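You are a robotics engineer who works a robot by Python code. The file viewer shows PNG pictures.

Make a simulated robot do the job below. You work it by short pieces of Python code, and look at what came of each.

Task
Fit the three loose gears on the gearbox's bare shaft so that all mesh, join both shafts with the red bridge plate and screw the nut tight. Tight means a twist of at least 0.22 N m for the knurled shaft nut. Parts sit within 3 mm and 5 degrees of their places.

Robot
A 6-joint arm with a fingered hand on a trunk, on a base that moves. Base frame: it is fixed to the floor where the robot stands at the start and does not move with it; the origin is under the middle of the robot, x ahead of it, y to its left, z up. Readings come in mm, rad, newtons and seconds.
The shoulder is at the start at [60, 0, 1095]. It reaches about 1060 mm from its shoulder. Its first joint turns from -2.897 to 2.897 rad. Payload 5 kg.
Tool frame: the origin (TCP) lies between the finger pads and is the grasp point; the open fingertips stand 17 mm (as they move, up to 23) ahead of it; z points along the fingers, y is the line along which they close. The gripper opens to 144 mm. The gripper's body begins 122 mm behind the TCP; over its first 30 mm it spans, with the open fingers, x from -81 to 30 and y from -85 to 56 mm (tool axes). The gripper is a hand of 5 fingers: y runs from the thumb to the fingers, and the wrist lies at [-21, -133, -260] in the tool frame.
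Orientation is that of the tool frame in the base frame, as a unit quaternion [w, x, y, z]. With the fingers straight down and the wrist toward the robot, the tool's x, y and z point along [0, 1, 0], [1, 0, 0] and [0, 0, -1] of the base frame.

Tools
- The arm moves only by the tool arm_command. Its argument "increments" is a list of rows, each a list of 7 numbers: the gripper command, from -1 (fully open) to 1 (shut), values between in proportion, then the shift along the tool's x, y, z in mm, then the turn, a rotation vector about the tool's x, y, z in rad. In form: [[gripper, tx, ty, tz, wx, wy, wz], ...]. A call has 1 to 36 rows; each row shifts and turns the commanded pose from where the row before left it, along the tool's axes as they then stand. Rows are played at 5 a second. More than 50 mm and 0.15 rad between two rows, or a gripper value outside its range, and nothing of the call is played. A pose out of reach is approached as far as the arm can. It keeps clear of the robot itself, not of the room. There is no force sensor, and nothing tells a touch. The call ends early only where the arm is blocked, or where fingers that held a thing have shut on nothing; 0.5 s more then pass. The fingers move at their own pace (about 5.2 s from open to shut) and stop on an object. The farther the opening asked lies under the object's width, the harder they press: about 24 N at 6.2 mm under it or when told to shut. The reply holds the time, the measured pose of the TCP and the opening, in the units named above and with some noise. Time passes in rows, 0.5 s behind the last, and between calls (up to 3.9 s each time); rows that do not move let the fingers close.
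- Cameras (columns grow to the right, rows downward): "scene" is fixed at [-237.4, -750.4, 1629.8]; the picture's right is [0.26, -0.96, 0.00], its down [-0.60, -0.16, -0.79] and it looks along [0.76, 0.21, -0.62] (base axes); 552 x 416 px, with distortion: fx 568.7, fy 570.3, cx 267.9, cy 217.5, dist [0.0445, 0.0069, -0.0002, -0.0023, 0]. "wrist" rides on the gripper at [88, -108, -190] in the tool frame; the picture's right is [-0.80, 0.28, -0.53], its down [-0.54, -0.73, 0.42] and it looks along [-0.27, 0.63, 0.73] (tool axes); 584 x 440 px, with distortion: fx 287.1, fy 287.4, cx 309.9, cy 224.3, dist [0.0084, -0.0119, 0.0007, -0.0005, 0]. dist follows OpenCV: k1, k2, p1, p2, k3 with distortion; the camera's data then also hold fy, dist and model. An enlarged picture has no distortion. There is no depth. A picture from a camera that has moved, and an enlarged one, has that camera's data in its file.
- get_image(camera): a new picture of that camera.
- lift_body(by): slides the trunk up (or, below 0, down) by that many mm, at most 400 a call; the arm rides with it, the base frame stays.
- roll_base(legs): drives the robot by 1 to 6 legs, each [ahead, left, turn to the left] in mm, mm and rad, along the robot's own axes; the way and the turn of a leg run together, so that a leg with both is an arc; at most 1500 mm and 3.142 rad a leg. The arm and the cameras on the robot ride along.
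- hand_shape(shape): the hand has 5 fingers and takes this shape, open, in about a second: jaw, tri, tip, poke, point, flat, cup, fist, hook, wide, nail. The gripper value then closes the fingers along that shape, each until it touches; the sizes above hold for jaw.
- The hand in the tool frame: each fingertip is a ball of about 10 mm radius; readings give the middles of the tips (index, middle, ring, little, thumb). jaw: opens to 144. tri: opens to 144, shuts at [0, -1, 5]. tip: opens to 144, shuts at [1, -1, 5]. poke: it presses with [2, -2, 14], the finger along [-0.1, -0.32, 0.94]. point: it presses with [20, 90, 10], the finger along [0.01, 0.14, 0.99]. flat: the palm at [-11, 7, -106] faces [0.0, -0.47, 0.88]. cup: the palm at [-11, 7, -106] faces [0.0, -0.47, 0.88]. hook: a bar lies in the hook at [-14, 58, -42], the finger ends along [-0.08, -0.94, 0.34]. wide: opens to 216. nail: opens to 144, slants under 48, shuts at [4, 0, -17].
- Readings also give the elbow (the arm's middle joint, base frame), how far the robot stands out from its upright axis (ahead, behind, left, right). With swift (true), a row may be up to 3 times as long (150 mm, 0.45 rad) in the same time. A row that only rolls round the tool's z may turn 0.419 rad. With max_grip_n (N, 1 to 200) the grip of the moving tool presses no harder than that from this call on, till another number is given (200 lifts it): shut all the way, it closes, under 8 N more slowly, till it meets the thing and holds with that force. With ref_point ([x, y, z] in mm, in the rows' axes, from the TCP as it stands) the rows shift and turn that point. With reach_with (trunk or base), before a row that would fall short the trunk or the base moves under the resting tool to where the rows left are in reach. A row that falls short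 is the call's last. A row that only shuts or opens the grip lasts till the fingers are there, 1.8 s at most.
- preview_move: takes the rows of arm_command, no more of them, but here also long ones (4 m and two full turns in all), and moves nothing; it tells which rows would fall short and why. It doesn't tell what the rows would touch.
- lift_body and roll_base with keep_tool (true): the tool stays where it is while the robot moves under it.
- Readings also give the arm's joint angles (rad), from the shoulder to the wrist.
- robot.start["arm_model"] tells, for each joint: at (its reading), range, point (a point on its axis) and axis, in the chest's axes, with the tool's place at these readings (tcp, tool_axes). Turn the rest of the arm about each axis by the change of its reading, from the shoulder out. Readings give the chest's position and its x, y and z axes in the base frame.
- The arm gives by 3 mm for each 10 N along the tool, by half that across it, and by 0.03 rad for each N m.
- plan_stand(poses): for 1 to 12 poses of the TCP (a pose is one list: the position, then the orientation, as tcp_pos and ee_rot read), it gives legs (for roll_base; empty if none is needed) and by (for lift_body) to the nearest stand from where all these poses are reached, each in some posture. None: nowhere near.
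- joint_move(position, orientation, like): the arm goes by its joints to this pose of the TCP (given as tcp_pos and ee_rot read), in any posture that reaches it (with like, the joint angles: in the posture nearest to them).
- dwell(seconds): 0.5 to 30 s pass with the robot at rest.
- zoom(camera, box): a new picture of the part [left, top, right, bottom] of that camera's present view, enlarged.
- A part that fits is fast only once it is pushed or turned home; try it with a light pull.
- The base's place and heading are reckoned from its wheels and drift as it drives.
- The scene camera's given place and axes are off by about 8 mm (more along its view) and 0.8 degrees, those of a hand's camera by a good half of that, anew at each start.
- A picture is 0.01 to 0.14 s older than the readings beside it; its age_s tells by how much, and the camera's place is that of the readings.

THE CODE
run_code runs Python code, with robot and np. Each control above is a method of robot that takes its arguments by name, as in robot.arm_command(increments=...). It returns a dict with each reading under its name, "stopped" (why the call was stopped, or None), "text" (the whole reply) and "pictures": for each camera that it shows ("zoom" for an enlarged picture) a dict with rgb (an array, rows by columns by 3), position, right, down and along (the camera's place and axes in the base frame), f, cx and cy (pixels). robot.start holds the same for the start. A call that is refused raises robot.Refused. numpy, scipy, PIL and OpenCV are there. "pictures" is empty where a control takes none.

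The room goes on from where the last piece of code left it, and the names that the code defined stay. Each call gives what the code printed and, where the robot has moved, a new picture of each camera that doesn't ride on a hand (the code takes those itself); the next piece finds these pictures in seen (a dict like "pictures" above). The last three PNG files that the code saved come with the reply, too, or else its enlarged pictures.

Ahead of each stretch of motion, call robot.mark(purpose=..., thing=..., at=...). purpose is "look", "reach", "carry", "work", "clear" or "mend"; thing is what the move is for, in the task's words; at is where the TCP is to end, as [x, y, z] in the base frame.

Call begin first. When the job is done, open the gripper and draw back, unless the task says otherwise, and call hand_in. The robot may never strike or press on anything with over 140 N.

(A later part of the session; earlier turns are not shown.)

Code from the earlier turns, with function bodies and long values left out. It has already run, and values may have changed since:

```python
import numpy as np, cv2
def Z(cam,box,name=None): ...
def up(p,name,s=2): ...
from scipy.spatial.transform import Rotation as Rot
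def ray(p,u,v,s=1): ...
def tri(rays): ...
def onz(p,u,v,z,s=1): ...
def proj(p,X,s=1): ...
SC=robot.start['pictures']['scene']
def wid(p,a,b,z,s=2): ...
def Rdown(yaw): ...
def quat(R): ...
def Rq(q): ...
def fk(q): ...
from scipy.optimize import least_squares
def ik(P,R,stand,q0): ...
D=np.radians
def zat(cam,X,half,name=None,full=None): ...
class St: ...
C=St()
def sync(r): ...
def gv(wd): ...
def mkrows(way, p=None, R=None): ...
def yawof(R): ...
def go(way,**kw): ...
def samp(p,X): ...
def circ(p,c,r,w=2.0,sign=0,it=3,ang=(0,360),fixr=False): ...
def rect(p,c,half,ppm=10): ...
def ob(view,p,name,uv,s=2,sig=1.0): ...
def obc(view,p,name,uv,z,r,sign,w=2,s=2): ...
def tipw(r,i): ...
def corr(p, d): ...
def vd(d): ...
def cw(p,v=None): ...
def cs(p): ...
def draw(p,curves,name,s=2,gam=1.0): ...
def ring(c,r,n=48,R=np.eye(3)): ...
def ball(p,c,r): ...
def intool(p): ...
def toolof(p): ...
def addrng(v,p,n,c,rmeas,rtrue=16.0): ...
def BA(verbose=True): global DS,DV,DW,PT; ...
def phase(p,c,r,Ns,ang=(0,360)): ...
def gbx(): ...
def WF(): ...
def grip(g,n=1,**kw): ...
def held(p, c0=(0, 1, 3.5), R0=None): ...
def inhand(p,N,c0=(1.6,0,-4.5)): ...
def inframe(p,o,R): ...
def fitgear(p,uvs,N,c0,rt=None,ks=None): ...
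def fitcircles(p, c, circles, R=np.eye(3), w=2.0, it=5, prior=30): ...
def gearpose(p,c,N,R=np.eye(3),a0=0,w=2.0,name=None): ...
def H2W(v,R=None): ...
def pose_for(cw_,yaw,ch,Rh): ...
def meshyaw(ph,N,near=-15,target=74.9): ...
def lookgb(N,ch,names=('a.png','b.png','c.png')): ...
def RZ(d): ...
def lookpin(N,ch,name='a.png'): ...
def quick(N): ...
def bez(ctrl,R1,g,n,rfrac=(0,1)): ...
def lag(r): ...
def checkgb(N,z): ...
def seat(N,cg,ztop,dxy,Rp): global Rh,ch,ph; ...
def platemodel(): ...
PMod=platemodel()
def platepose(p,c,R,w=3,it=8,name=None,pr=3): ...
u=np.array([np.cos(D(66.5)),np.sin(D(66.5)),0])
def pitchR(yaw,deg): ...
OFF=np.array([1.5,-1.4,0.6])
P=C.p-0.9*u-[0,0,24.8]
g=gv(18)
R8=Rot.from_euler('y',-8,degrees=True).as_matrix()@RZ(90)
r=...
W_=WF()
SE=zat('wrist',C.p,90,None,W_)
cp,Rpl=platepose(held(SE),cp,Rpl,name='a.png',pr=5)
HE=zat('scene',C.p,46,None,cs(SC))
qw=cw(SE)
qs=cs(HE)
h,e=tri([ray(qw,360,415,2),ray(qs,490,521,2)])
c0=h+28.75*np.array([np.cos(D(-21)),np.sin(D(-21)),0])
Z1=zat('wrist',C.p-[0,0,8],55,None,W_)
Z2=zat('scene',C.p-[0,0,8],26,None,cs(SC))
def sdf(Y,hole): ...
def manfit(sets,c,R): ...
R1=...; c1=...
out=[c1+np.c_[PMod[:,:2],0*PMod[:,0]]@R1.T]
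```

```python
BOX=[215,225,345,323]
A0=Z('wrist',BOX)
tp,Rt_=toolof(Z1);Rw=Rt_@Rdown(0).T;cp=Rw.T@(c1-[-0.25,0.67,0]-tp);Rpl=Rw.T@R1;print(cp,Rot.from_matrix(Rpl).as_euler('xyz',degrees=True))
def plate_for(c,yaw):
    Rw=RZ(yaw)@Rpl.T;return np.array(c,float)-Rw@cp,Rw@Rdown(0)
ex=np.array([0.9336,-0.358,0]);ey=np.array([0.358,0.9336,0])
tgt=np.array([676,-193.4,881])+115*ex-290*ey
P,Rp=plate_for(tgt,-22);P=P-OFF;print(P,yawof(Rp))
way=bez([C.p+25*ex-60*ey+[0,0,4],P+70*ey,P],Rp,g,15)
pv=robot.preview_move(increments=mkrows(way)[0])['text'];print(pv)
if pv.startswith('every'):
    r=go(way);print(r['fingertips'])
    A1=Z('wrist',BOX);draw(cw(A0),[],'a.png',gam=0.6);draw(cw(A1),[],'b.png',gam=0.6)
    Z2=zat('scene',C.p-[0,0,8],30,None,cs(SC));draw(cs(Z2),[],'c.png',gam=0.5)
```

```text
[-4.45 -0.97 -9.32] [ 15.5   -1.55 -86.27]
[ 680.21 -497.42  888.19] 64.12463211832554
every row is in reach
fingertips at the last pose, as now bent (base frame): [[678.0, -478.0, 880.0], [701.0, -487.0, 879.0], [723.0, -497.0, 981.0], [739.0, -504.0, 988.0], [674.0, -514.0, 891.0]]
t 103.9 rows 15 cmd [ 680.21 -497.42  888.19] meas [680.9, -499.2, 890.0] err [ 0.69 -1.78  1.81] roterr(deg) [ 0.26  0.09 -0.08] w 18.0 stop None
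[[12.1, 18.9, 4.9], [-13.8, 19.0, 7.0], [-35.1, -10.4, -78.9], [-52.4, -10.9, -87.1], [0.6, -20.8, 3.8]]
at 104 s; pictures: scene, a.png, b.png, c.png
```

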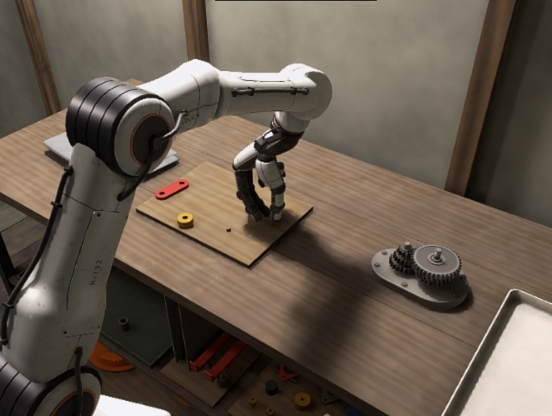

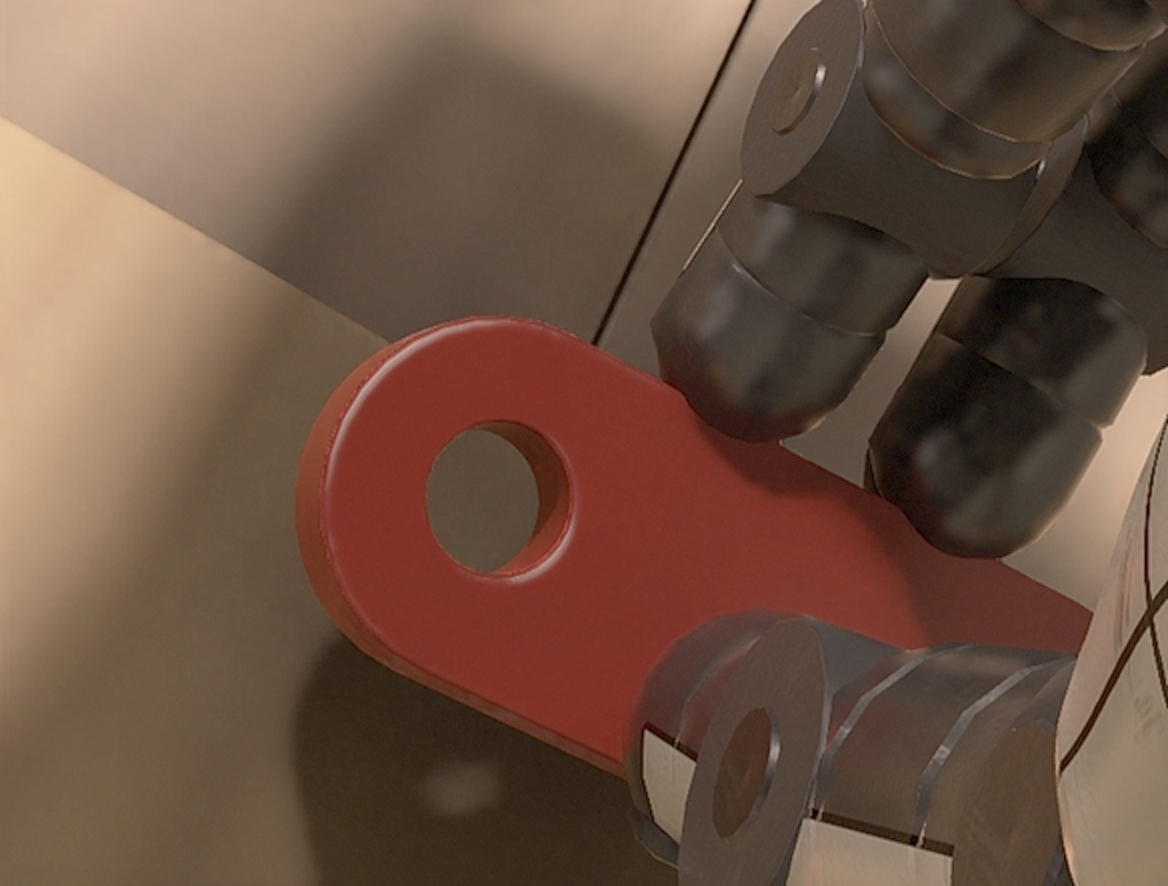

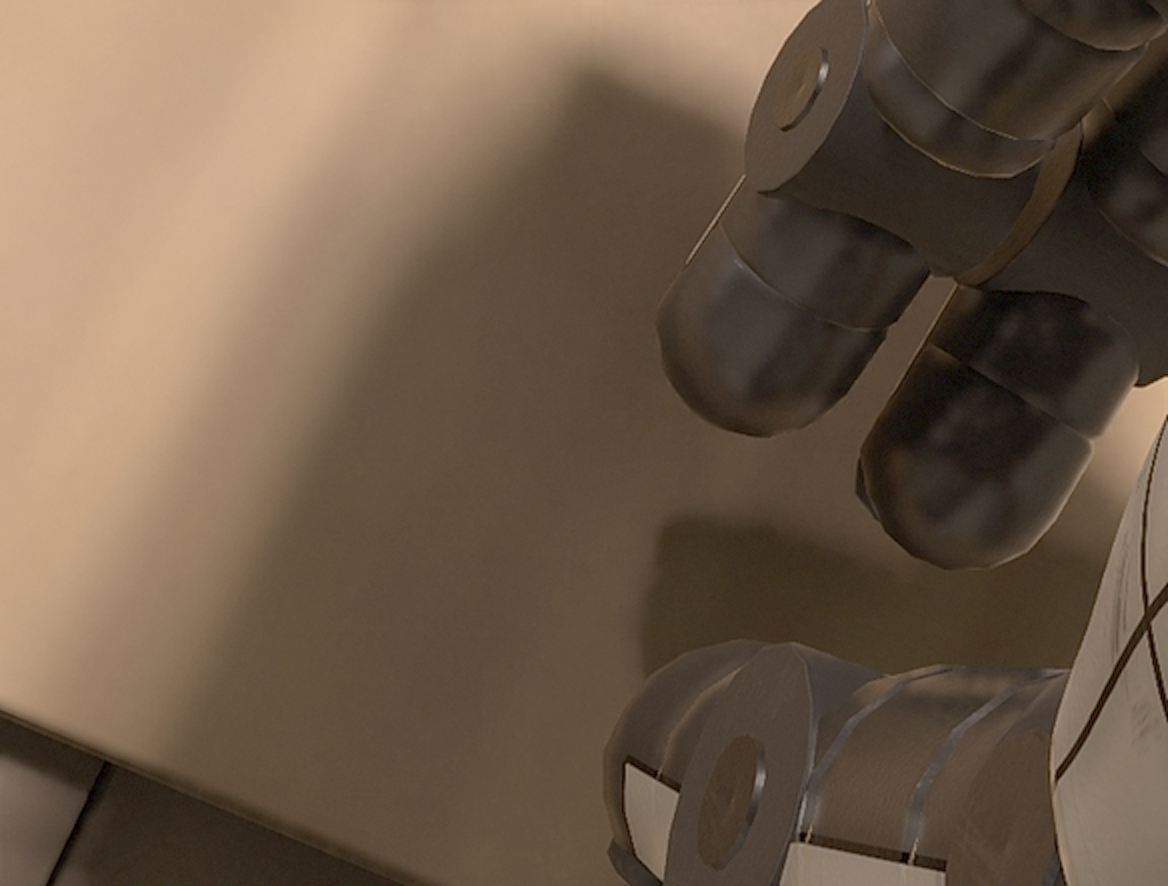

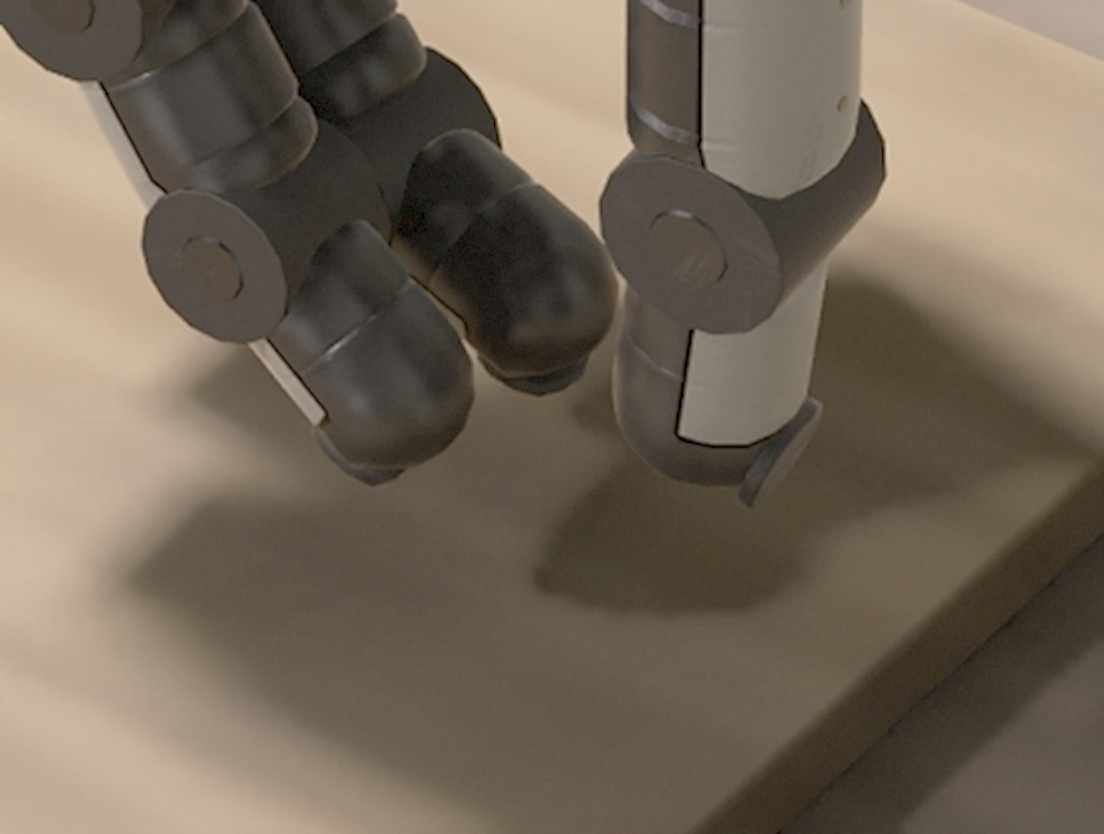

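```python
HE=zat('scene',[725,-235,860],46,None,cs(SC));up(HE,'a.png')
W_=WF();SE=zat('wrist',[725,-235,860],70,None,W_);up(SE,'b.png')
```

```text
at 104 s; pictures: a.png, b.png
```

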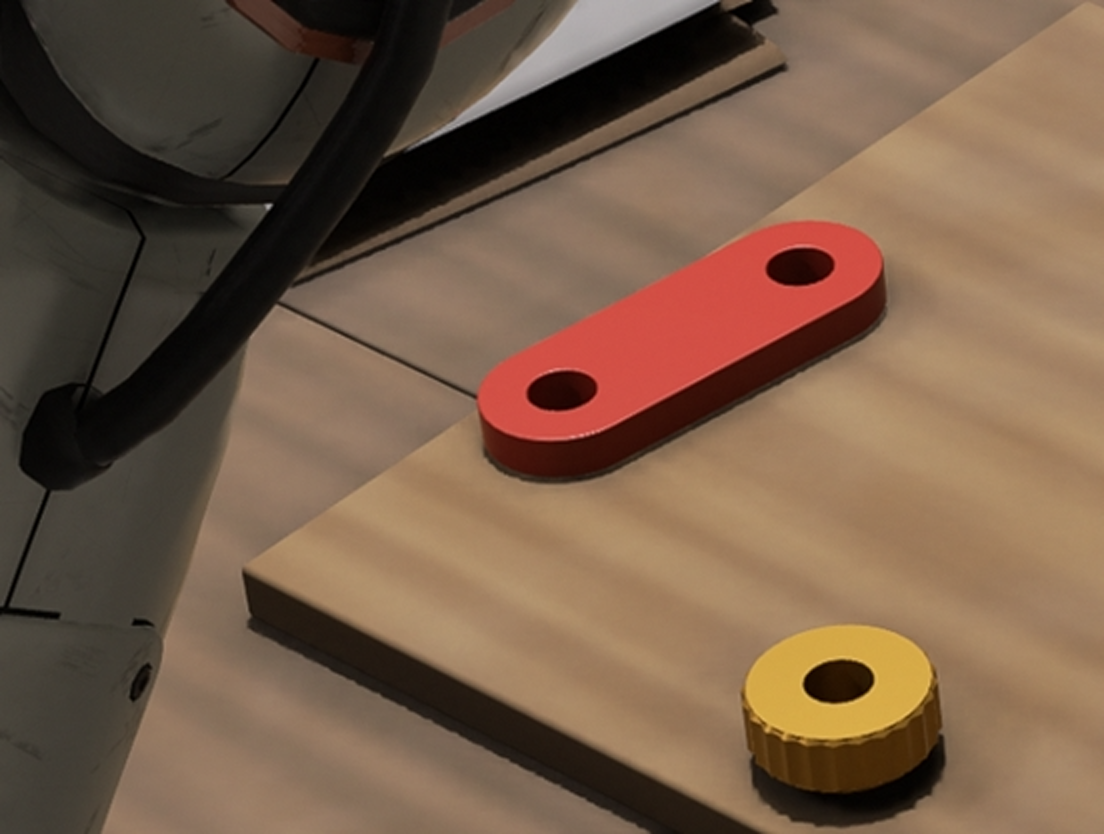

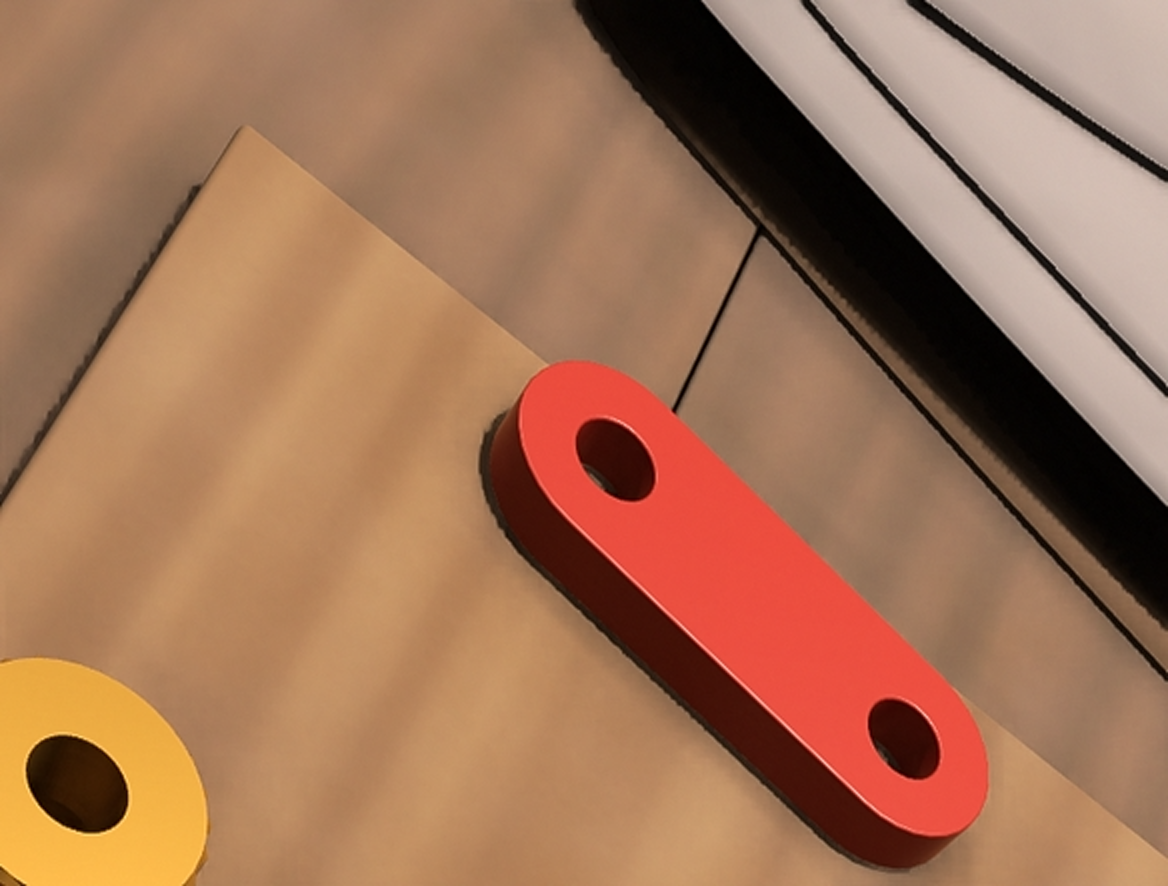

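```python
qs=cs(HE);qw=cw(SE)
for nm,a,b,z in (('h1',(562,389),(616,459),862.2),('h2',(800,265),(904,738),862.2),('c1',(242,569),(245,123),853.2),('nut',(839,681),(77,783),869.2)):
    print(nm,tri([ray(qs,*a,2),ray(qw,*b,2)])[0],onz(qs,*a,z,2),onz(qw,*b,z,2))
H1=tri([ray(qs,562,389,2),ray(qw,616,459,2)])[0];H2=tri([ray(qs,800,265,2),ray(qw,904,738,2)])[0];K1=tri([ray(qs,242,569,2),ray(qw,245,123,2)])[0]
cP=(H1+H2)/2;hd=np.degrees(np.arctan2(*(H2-H1)[1::-1]));ax=RZ(hd)[:,0];print(cP,hd)
G=cP-10*ax;G[2]=869.9;Rp=pitchR(hd+90.2,-0.5)
robot.mark(purpose='mend',thing='red bridge plate',at=G.tolist())
r=go(bez([C.p+[25,70,14],G-OFF+[-8,-40,36],G-OFF+[0,0,20]],Rp,gv(46),11),max_grip_n=200)
W_=WF();SE=zat('wrist',cP-20*ax,100,None,W_);c1,R1=platepose(cw(SE),cP,RZ(hd),name='a.png',pr=300);tp=toolof(SE)[0];d=c1-10*R1[:,0]-tp;print('offset',d)
```

```text
h1 [ 730.96 -235.01  862.12] [ 731.48 -234.6   862.2 ] [ 730.52 -235.74  862.2 ]
h2 [ 780.77 -263.63  862.14] [ 781.39 -263.19  862.2 ] [ 780.21 -264.34  862.2 ]
c1 [ 675.63 -193.23  852.39] [ 674.9  -193.62  853.2 ] [ 675.21 -194.52  853.2 ]
nut [ 652.02 -322.36  869.1 ] [ 652.24 -322.03  869.2 ] [ 651.85 -322.89  869.2 ]
[ 755.86 -249.32  862.13] -29.882664374557105
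t 106.4 rows 11 cmd [ 745.69 -242.94  889.3 ] meas [747.1, -243.1, 889.6] err [ 1.41 -0.16  0.3 ] roterr(deg) [0.07 0.35 0.03] w 44.5 stop None
plate [ 753.77 -250.19  861.06] euler xyz [ -0.    -0.01 -30.15] n 274 res 0.108
offset [ -1.94  -0.67 -28.49]
at 106 s; pictures: scene, a.png
```

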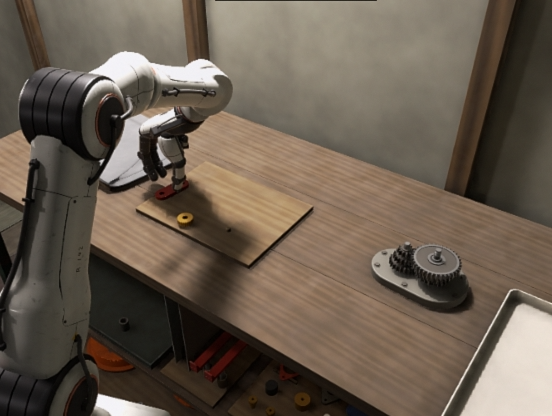

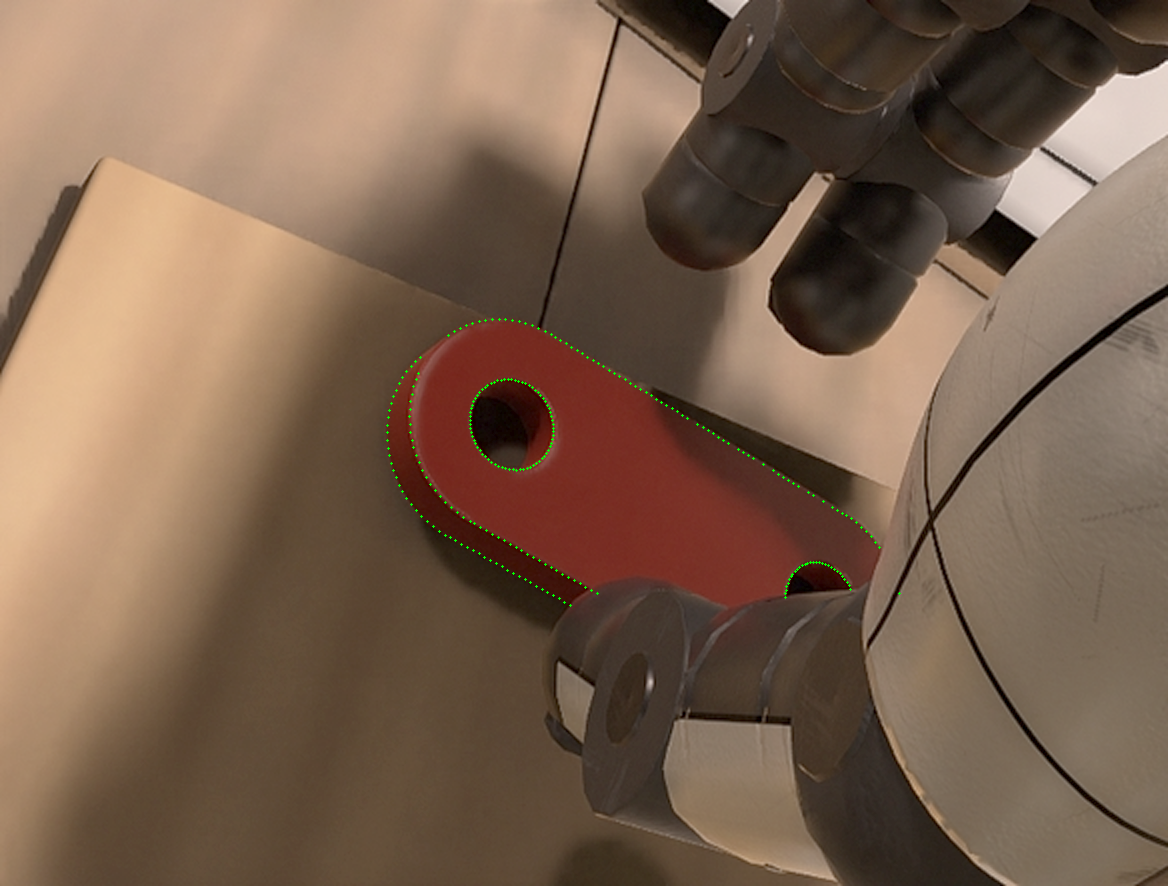

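```python
print('corner',onz(cw(SE),104,155,852.2,2))
P=C.p+[-1.7,-0.6,-20.2]
r=go([(P+[0,0,5],C.R,gv(42),8),(P,C.R,gv(42),5)])
g=gv(26);r=grip(g,1,max_grip_n=4)
W_=WF();SE=zat('wrist',C.p,100,None,W_);cp,Rpl=platepose(held(SE),[0,-10,-8],RZ(-90),pr=300)
dg=RZ(-66)[:,0];K1=np.array([675.4,-193.5,853.2])
if r['width']>25:
    OFF=np.array([1.4,-0.8,0.4])
    P,Rp=plate_for(K1+12*dg+14*RZ(-40)[:,0],-61);P=P-OFF;P[2]=C.p[2]+0.3;Rp=pitchR(yawof(Rp),-0.5)
    robot.mark(purpose='mend',thing='red bridge plate',at=[676,-195.5,870])
    r=go(bez([P],Rp,g,9));print(r['fingertips'])
W_=WF();SE=zat('wrist',C.p,100,None,W_);cp,Rpl=platepose(held(SE),cp,Rpl,pr=300,name='a.png');c1,R1=platepose(cw(SE),toolof(SE)[0]+H2W(cp),RZ(-61),pr=300)
HE=zat('scene',C.p-[0,0,8],40,None,cs(SC));draw(cs(HE),[],'b.png',gam=0.6)
```

```text
corner [ 673.47 -194.44  852.2 ]
t 107.5 rows 3 cmd [ 743.99 -243.54  869.1 ] meas [745.4, -245.2, 871.2] err [ 1.41 -1.66  2.1 ] roterr(deg) [0.15 0.21 0.03] w 42.3 stop None
t 108.8 w 28.2 err [ 2.31 -0.56  2.4 ] tips [[12.5, 23.4, 6.2], [-13.6, 22.5, 5.5], [0.0, -23.8, 4.5]] None
plate [ 0.65 -9.45 -9.88] euler xyz [  0.    -0.   -89.25] n 216 res 0.105
t 111.1 rows 9 cmd [ 684.56 -204.65  869.4 ] meas [686.3, -202.9, 872.1] err [1.74 1.75 2.7 ] roterr(deg) [-0.02 -0.09 -0.25] w 26.3 stop None
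[[12.3, 22.3, 5.3], [-12.2, 20.7, 5.6], [-35.6, -7.4, -89.9], [-52.2, -8.2, -96.0], [-0.3, -21.6, 4.8]]
plate [ -0.41 -11.47 -11.56] euler xyz [  0.    0.  -91.2] n 208 res 0.106
plate [ 691.74 -216.3   862.15] euler xyz [  0.     0.   -63.19] n 205 res 0.109
at 111 s; pictures: scene, a.png, b.png
```

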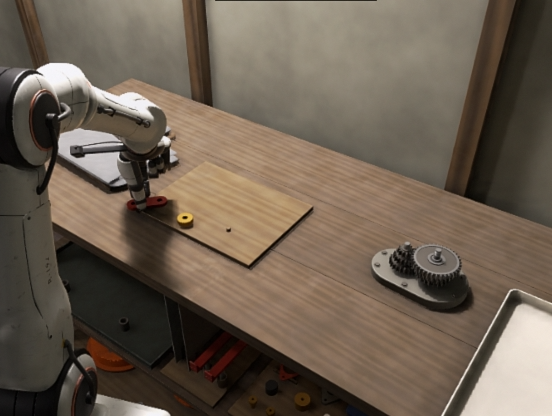

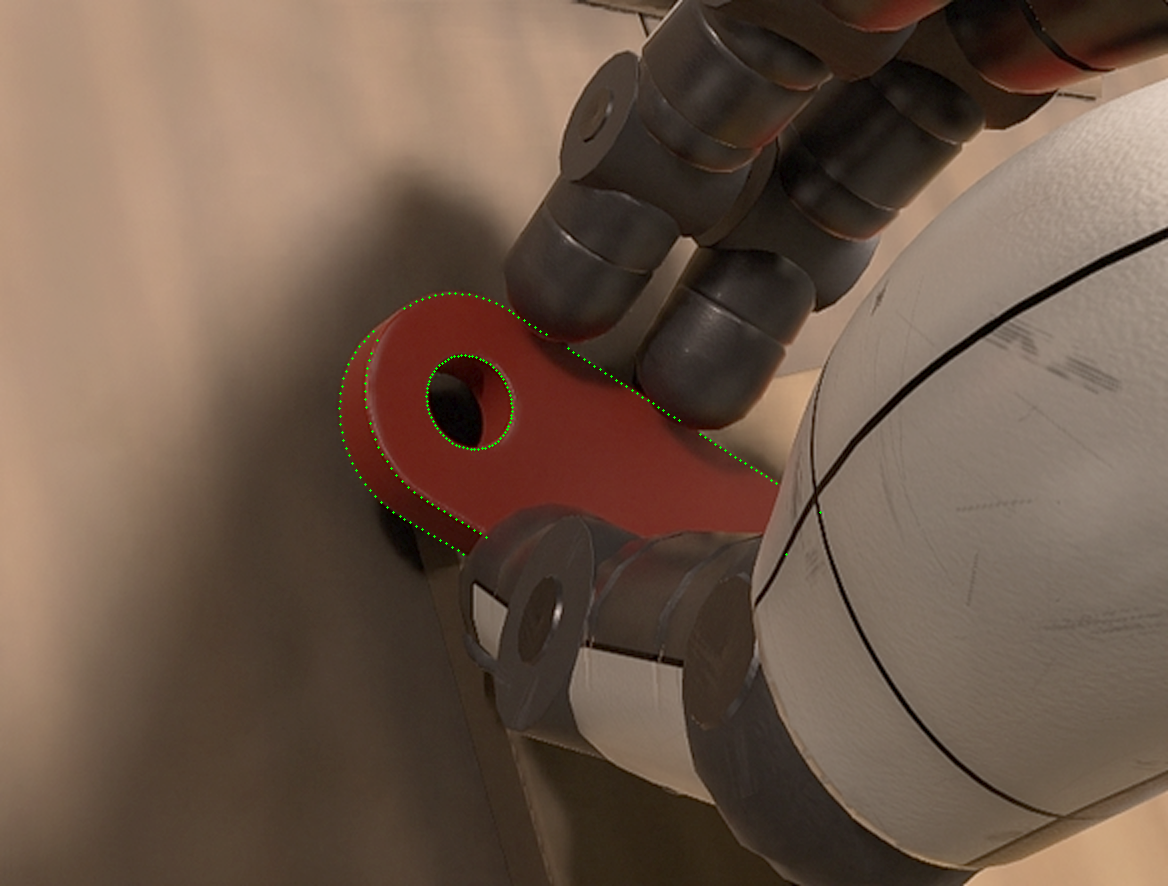

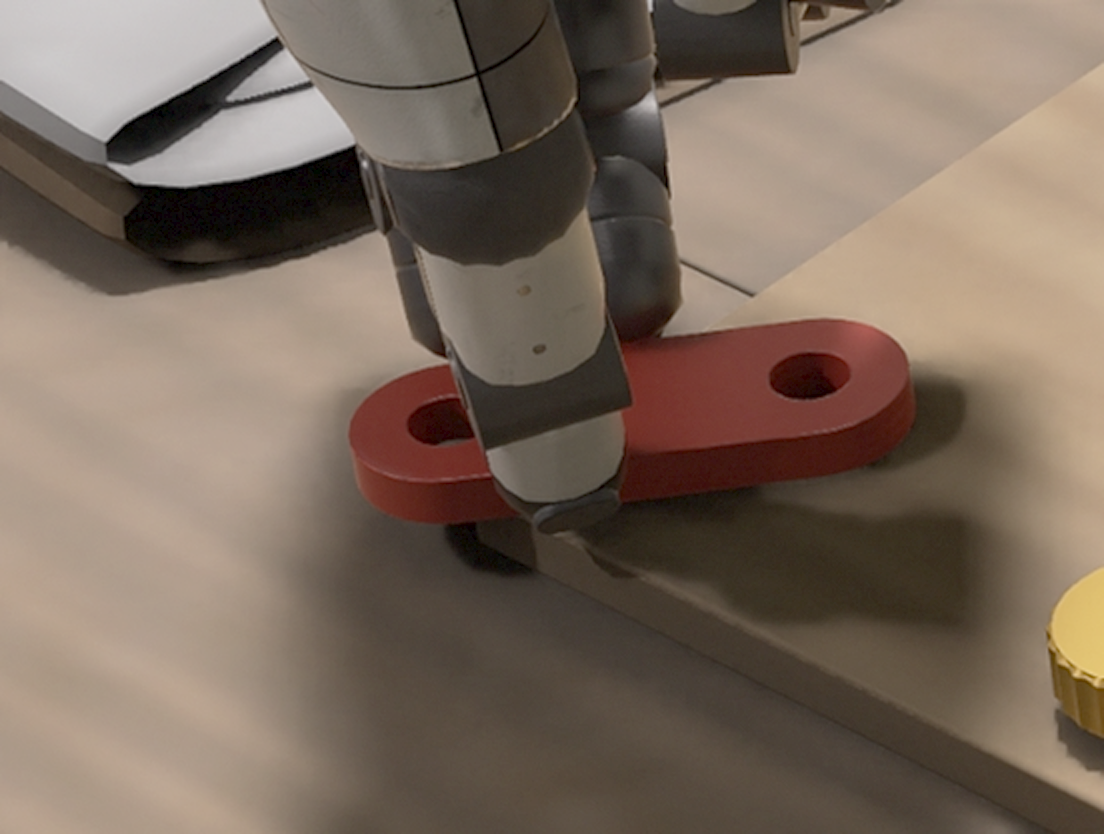

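```python
qs=cs(HE);h2=onz(qs,809,376,862.1,2);e1=onz(qs,430,481,862.1,2);e2=onz(qs,800,434,862.1,2);hd=np.degrees(np.arctan2(*(e2-e1)[1::-1]))
K1s=np.array([675.9,-193.0,853.2]);cc=h2-28.75*RZ(hd)[:,0];d=K1s+12*dg-cc;d[2]=0;print(h2,hd,cc,d,(cc-K1s)@ex,(cc-K1s)@ey)
r=go([(C.p+d,RZ(-2)@C.R,g,5)])
r=grip(gv(40),1,max_grip_n=200)
W_=WF();SE=zat('wrist',C.p,100,None,W_);cp,Rpl=platepose(held(SE),[0,-11,-9],RZ(-90),pr=300,name='a.png');c1,R1=platepose(cw(SE),toolof(SE)[0]+H2W(cp),RZ(-65),pr=300)
HE=zat('scene',C.p-[0,0,8],40,None,cs(SC));draw(cs(HE),[K1s-[0,0,.8]+np.outer(np.arange(0,60,2),ex),K1s-[0,0,.8]-np.outer(np.arange(0,60,2),ey)],'b.png',gam=0.6)
for i in (0,1,4): t=tipw(r,i)-K1s;print('tip',t@ex,t@ey,t[2])
```

```text
[ 705.79 -240.    862.1 ] -63.24345646534791 [ 692.85 -214.33  862.1 ] [-12.07  10.37   0.  ] 23.4597132138912 -13.849304418815422
t 112.4 rows 4 cmd [ 672.49 -194.28  869.4 ] meas [674.2, -194.7, 872.8] err [ 1.71 -0.42  3.4 ] roterr(deg) [-0.17 -0.12 -0.16] w 25.7 stop None
t 113.8 w 41.3 err [1.21 0.78 0.4 ] tips [[11.5, 30.7, 5.8], [-11.9, 29.6, 4.9], [0.6, -31.1, 4.0]] None
plate [ -3.27 -12.28  -4.74] euler xyz [ -0.     0.   -92.91] n 228 res 0.111
plate [ 676.67 -206.09  866.32] euler xyz [ -0.     0.   -66.75] n 230 res 0.11
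tip 10.623205577438977 29.092386263466135 11.0318034097495
tip 27.01548978090468 12.3629881326325 11.967580596805988
tip -23.442850451342025 -23.61608268462812 12.342027461875091
at 114 s; pictures: scene, a.png, b.png
```

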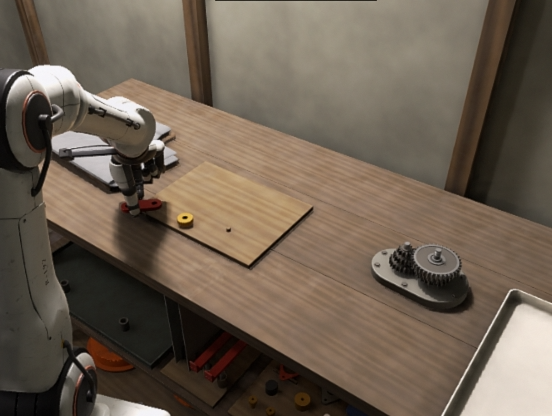

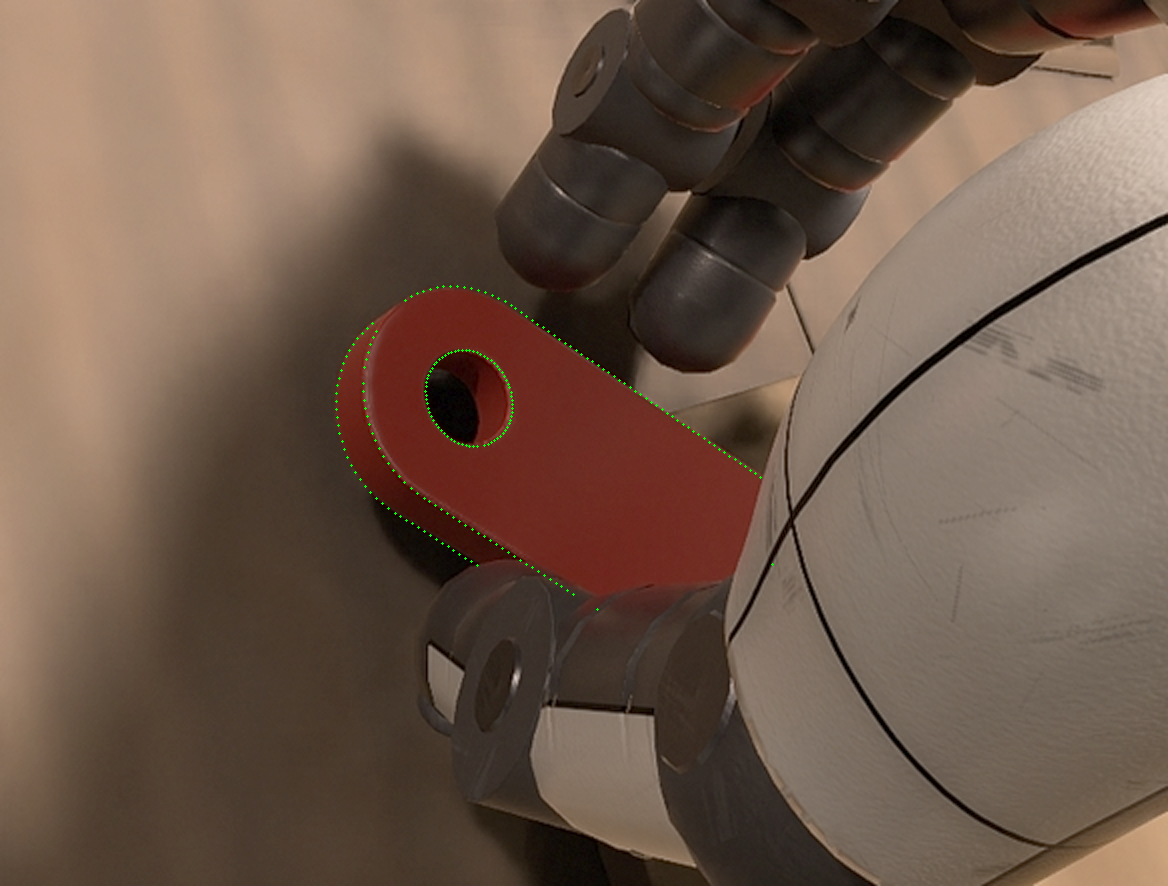

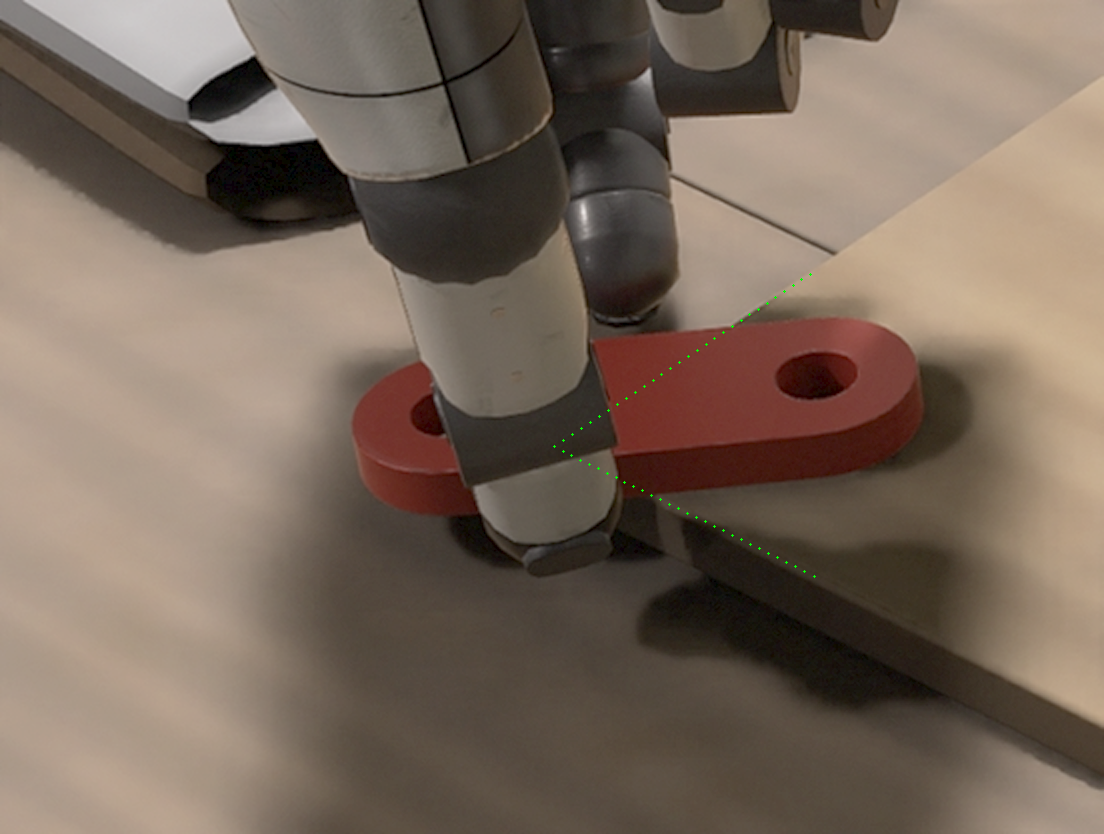

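```python
qs=cs(HE);h2=onz(qs,817,375,862.1,2);h1=onz(cw(SE),469,398,862.1,2);e1=onz(qs,430,473,862.1,2);e2=onz(qs,800,438,862.1,2);hd=np.degrees(np.arctan2(*(e2-e1)[1::-1]))
cc=(h1+h2)/2;ax=RZ(hd)[:,0];tp=(toolof(SE)[0]+r['tcp_pos'])/2;print(h1,h2,hd,cc,tp,yawof(C.R))
G=cc-13.5*ax;G[2]=862.7;d=G-tp;print(d)
assert np.linalg.norm(d[:2])<4
robot.mark(purpose='mend',thing='red bridge plate',at=G.tolist())
r=go([(C.p+d,pitchR(hd+90.2,-1.2),gv(40),4)])
g=gv(20);r=grip(g,2,max_grip_n=16)
A0=Z('wrist',BOX)
if r['width']>26.5:
    robot.mark(purpose='carry',thing='red bridge plate',at=[618.5,-800.5,922])
    r=go([(C.p+[0,0,6],C.R,g,6),(C.p+[2,-6,30],C.R,g,9)]);print(r['fingertips'])
A1=Z('wrist',BOX);draw(cw(A0),[],'a.png',gam=0.6);draw(cw(A1),[],'b.png',gam=0.6)
Z2=zat('scene',C.p+[5,-12,-4],30,None,cs(SC));draw(cs(Z2),[],'c.png',gam=0.5)
```

```text
[ 667.76 -180.04  862.1 ] [ 692.56 -232.72  862.1 ] -66.46135449138997 [ 680.16 -206.38  862.1 ] [ 674.03 -193.59  870.26] 26.24601651584838
[ 0.73 -0.42 -7.56]
t 114.6 rows 2 cmd [ 673.23 -194.69  861.84] meas [674.8, -194.6, 864.0] err [1.57 0.09 2.16] roterr(deg) [ 0.29  0.18 -0.07] w 40.9 stop None
t 116.1 w 27.5 err [1.37 0.29 1.76] tips [[11.6, 22.9, 5.9], [-12.8, 24.2, 5.3], [0.9, -24.4, 4.0]] None
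t 117.3 rows 4 cmd [ 675.23 -200.69  891.84] meas [677.4, -201.0, 894.1] err [ 2.17 -0.31  2.26] roterr(deg) [ 0.29  0.18 -0.07] w 27.0 stop None
[[12.5, 23.7, 5.5], [-13.3, 23.5, 6.3], [-37.0, -5.7, -93.1], [-52.0, -7.1, -100.2], [0.9, -24.4, 4.0]]
at 117 s; pictures: scene, a.png, b.png, c.png
```

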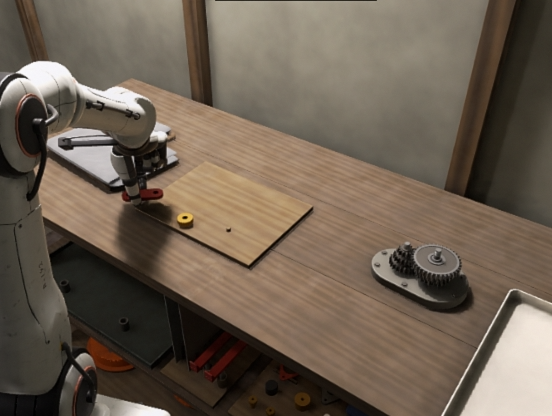

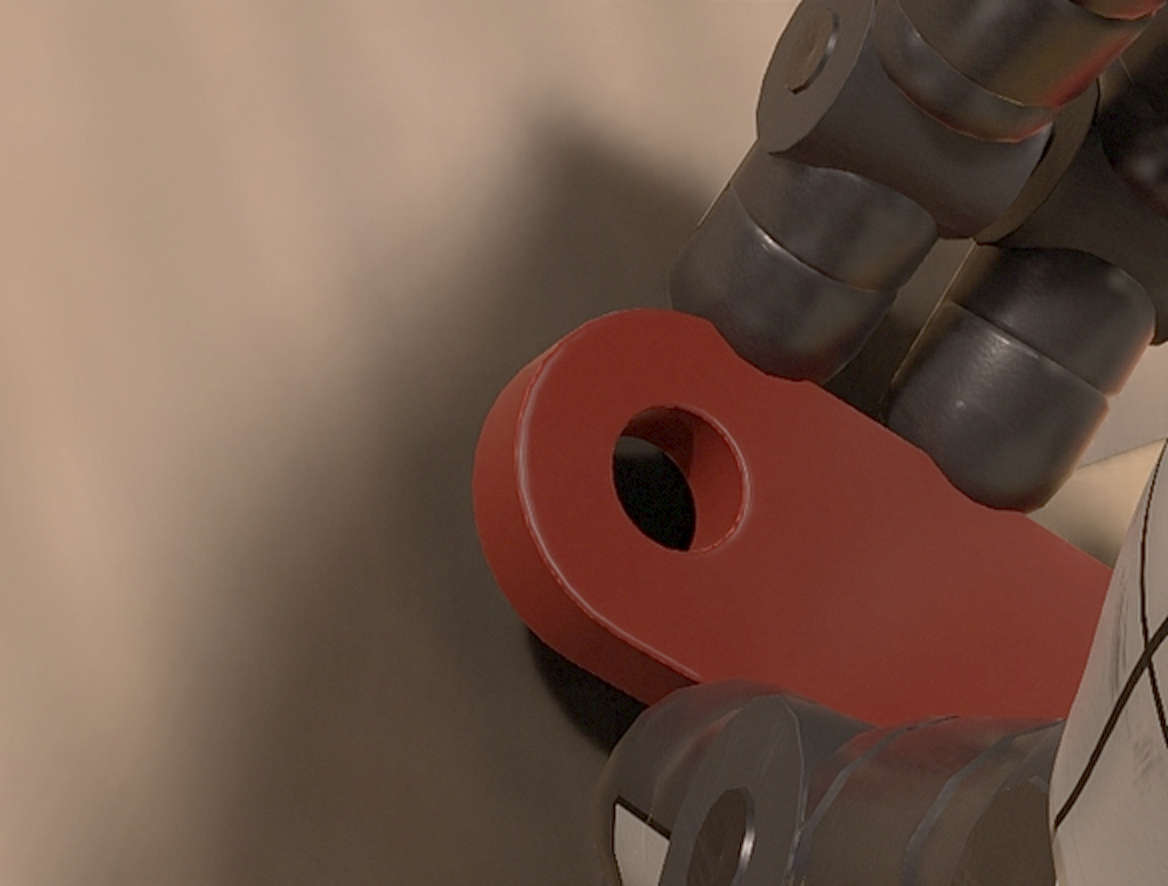

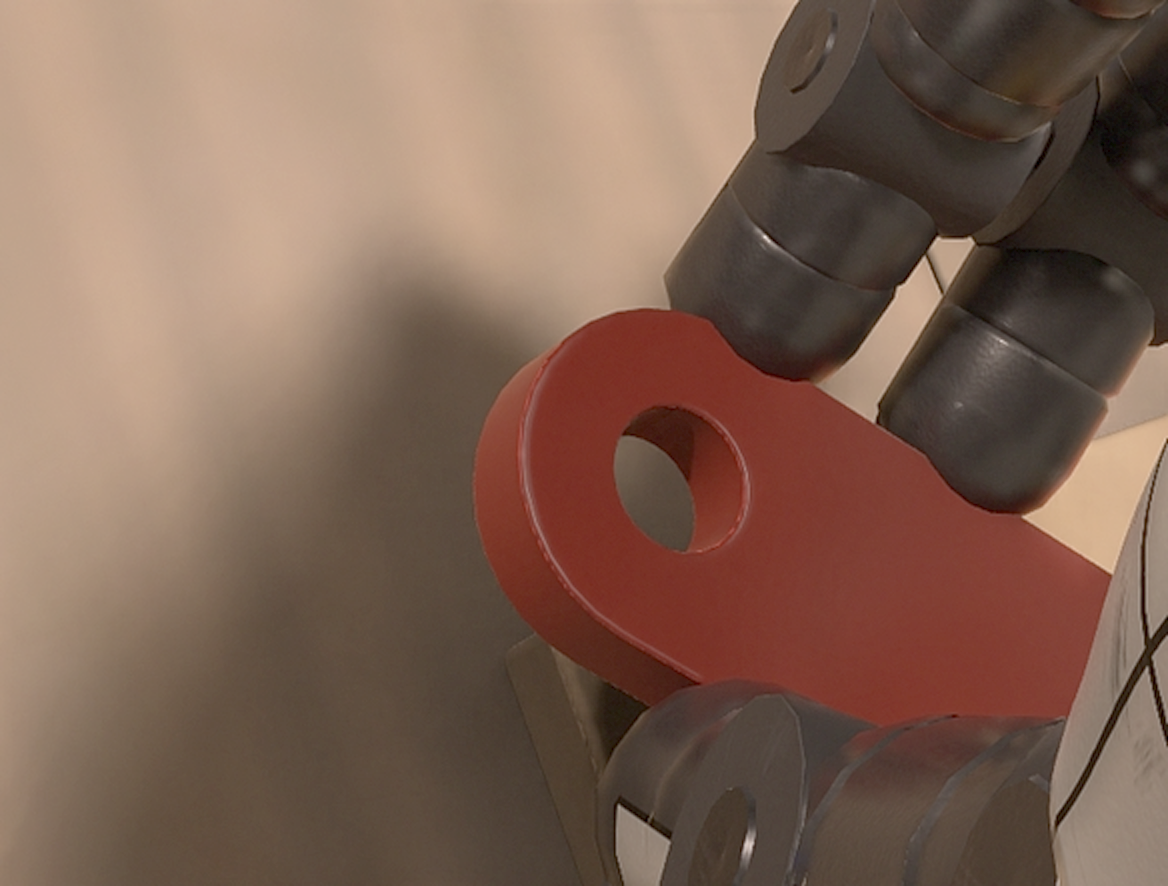

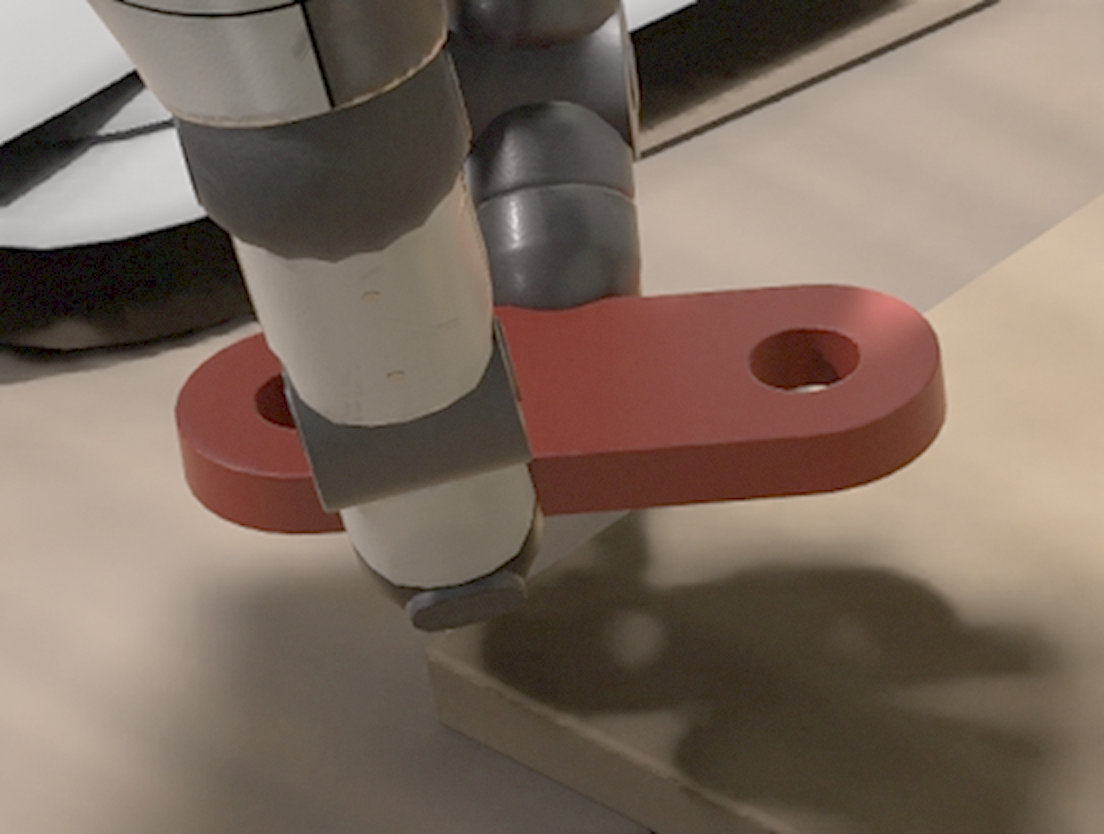

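```python
wo=[(640,310),(590,325),(550,360),(527,410),(522,470),(540,545),(580,605),(640,646),(690,676),(700,319),(840,401),(890,432),(1050,534),(1100,567)]
wh=[(668,405),(715,422),(743,460),(750,500),(735,537),(690,554),(645,536),(619,495),(615,455),(632,419)]
so=[(176,412),(190,372),(240,340),(205,455),(280,475),(560,457),(680,447),(790,437),(880,415),(930,380),(939,350),(910,308),(830,285),(740,290),(660,296)]
sh=[(808,328),(860,355),(800,393),(749,365),(256,405),(845,337),(765,340)]
c1,R1=manfit([(cw(A1),wo,0,1),(cw(A1),wh,1,1),(cs(Z2),so,0,0),(cs(Z2),sh,1,0)],C.p+[7,-13,0],RZ(-66))
tp,Rt_=toolof(A1);Rw=Rt_@Rdown(0).T;cp=Rw.T@(c1-tp);Rpl=Rw.T@R1;print(cp,Rot.from_matrix(Rpl).as_euler('xyz',degrees=True))
OFF=np.array([1.4,-0.6,1.6]);B=np.array([607.3,-841.2,930.2]);F=np.array([622.3,-785.65,921.2]);Mid=(B+F)/2
P,Rp=plate_for([Mid[0],Mid[1],946],-105.1);P=P-OFF;print(P,yawof(Rp),Rp[:,2])
if abs(Rp[2,2])>0.998:
    r=go(bez([C.p+[-5,-90,55],P+[20,140,22],P],Rp,g,21));print(r['fingertips'])
    A1=Z('wrist',BOX);draw(cw(A1),[],'a.png',gam=0.6)
    Z2=zat('scene',[Mid[0],Mid[1],930],34,None,cs(SC));draw(cs(Z2),[],'b.png',gam=0.6)
```

```text
[ 682.48 -213.21  891.76] [ -0.53   1.37 -66.16] [0.49 0.29 0.02] 0.15781821916022015
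[ -0.14 -12.59  -0.98] [ -1.66   0.95 -89.77]
[ 616.84 -800.7   945.18] -15.331139119742392 [ 0.02 -0.02 -1.  ]
t 123.3 rows 24 cmd [ 616.84 -800.7   945.18] meas [617.2, -801.1, 947.6] err [ 0.36 -0.4   2.42] roterr(deg) [-0.1   0.24 -0.19] w 27.2 stop None
[[12.5, 23.7, 5.5], [-12.1, 23.3, 5.1], [-37.0, -5.7, -93.1], [-52.0, -7.1, -100.2], [0.9, -24.4, 4.0]]
at 123 s; pictures: scene, a.png, b.png
```

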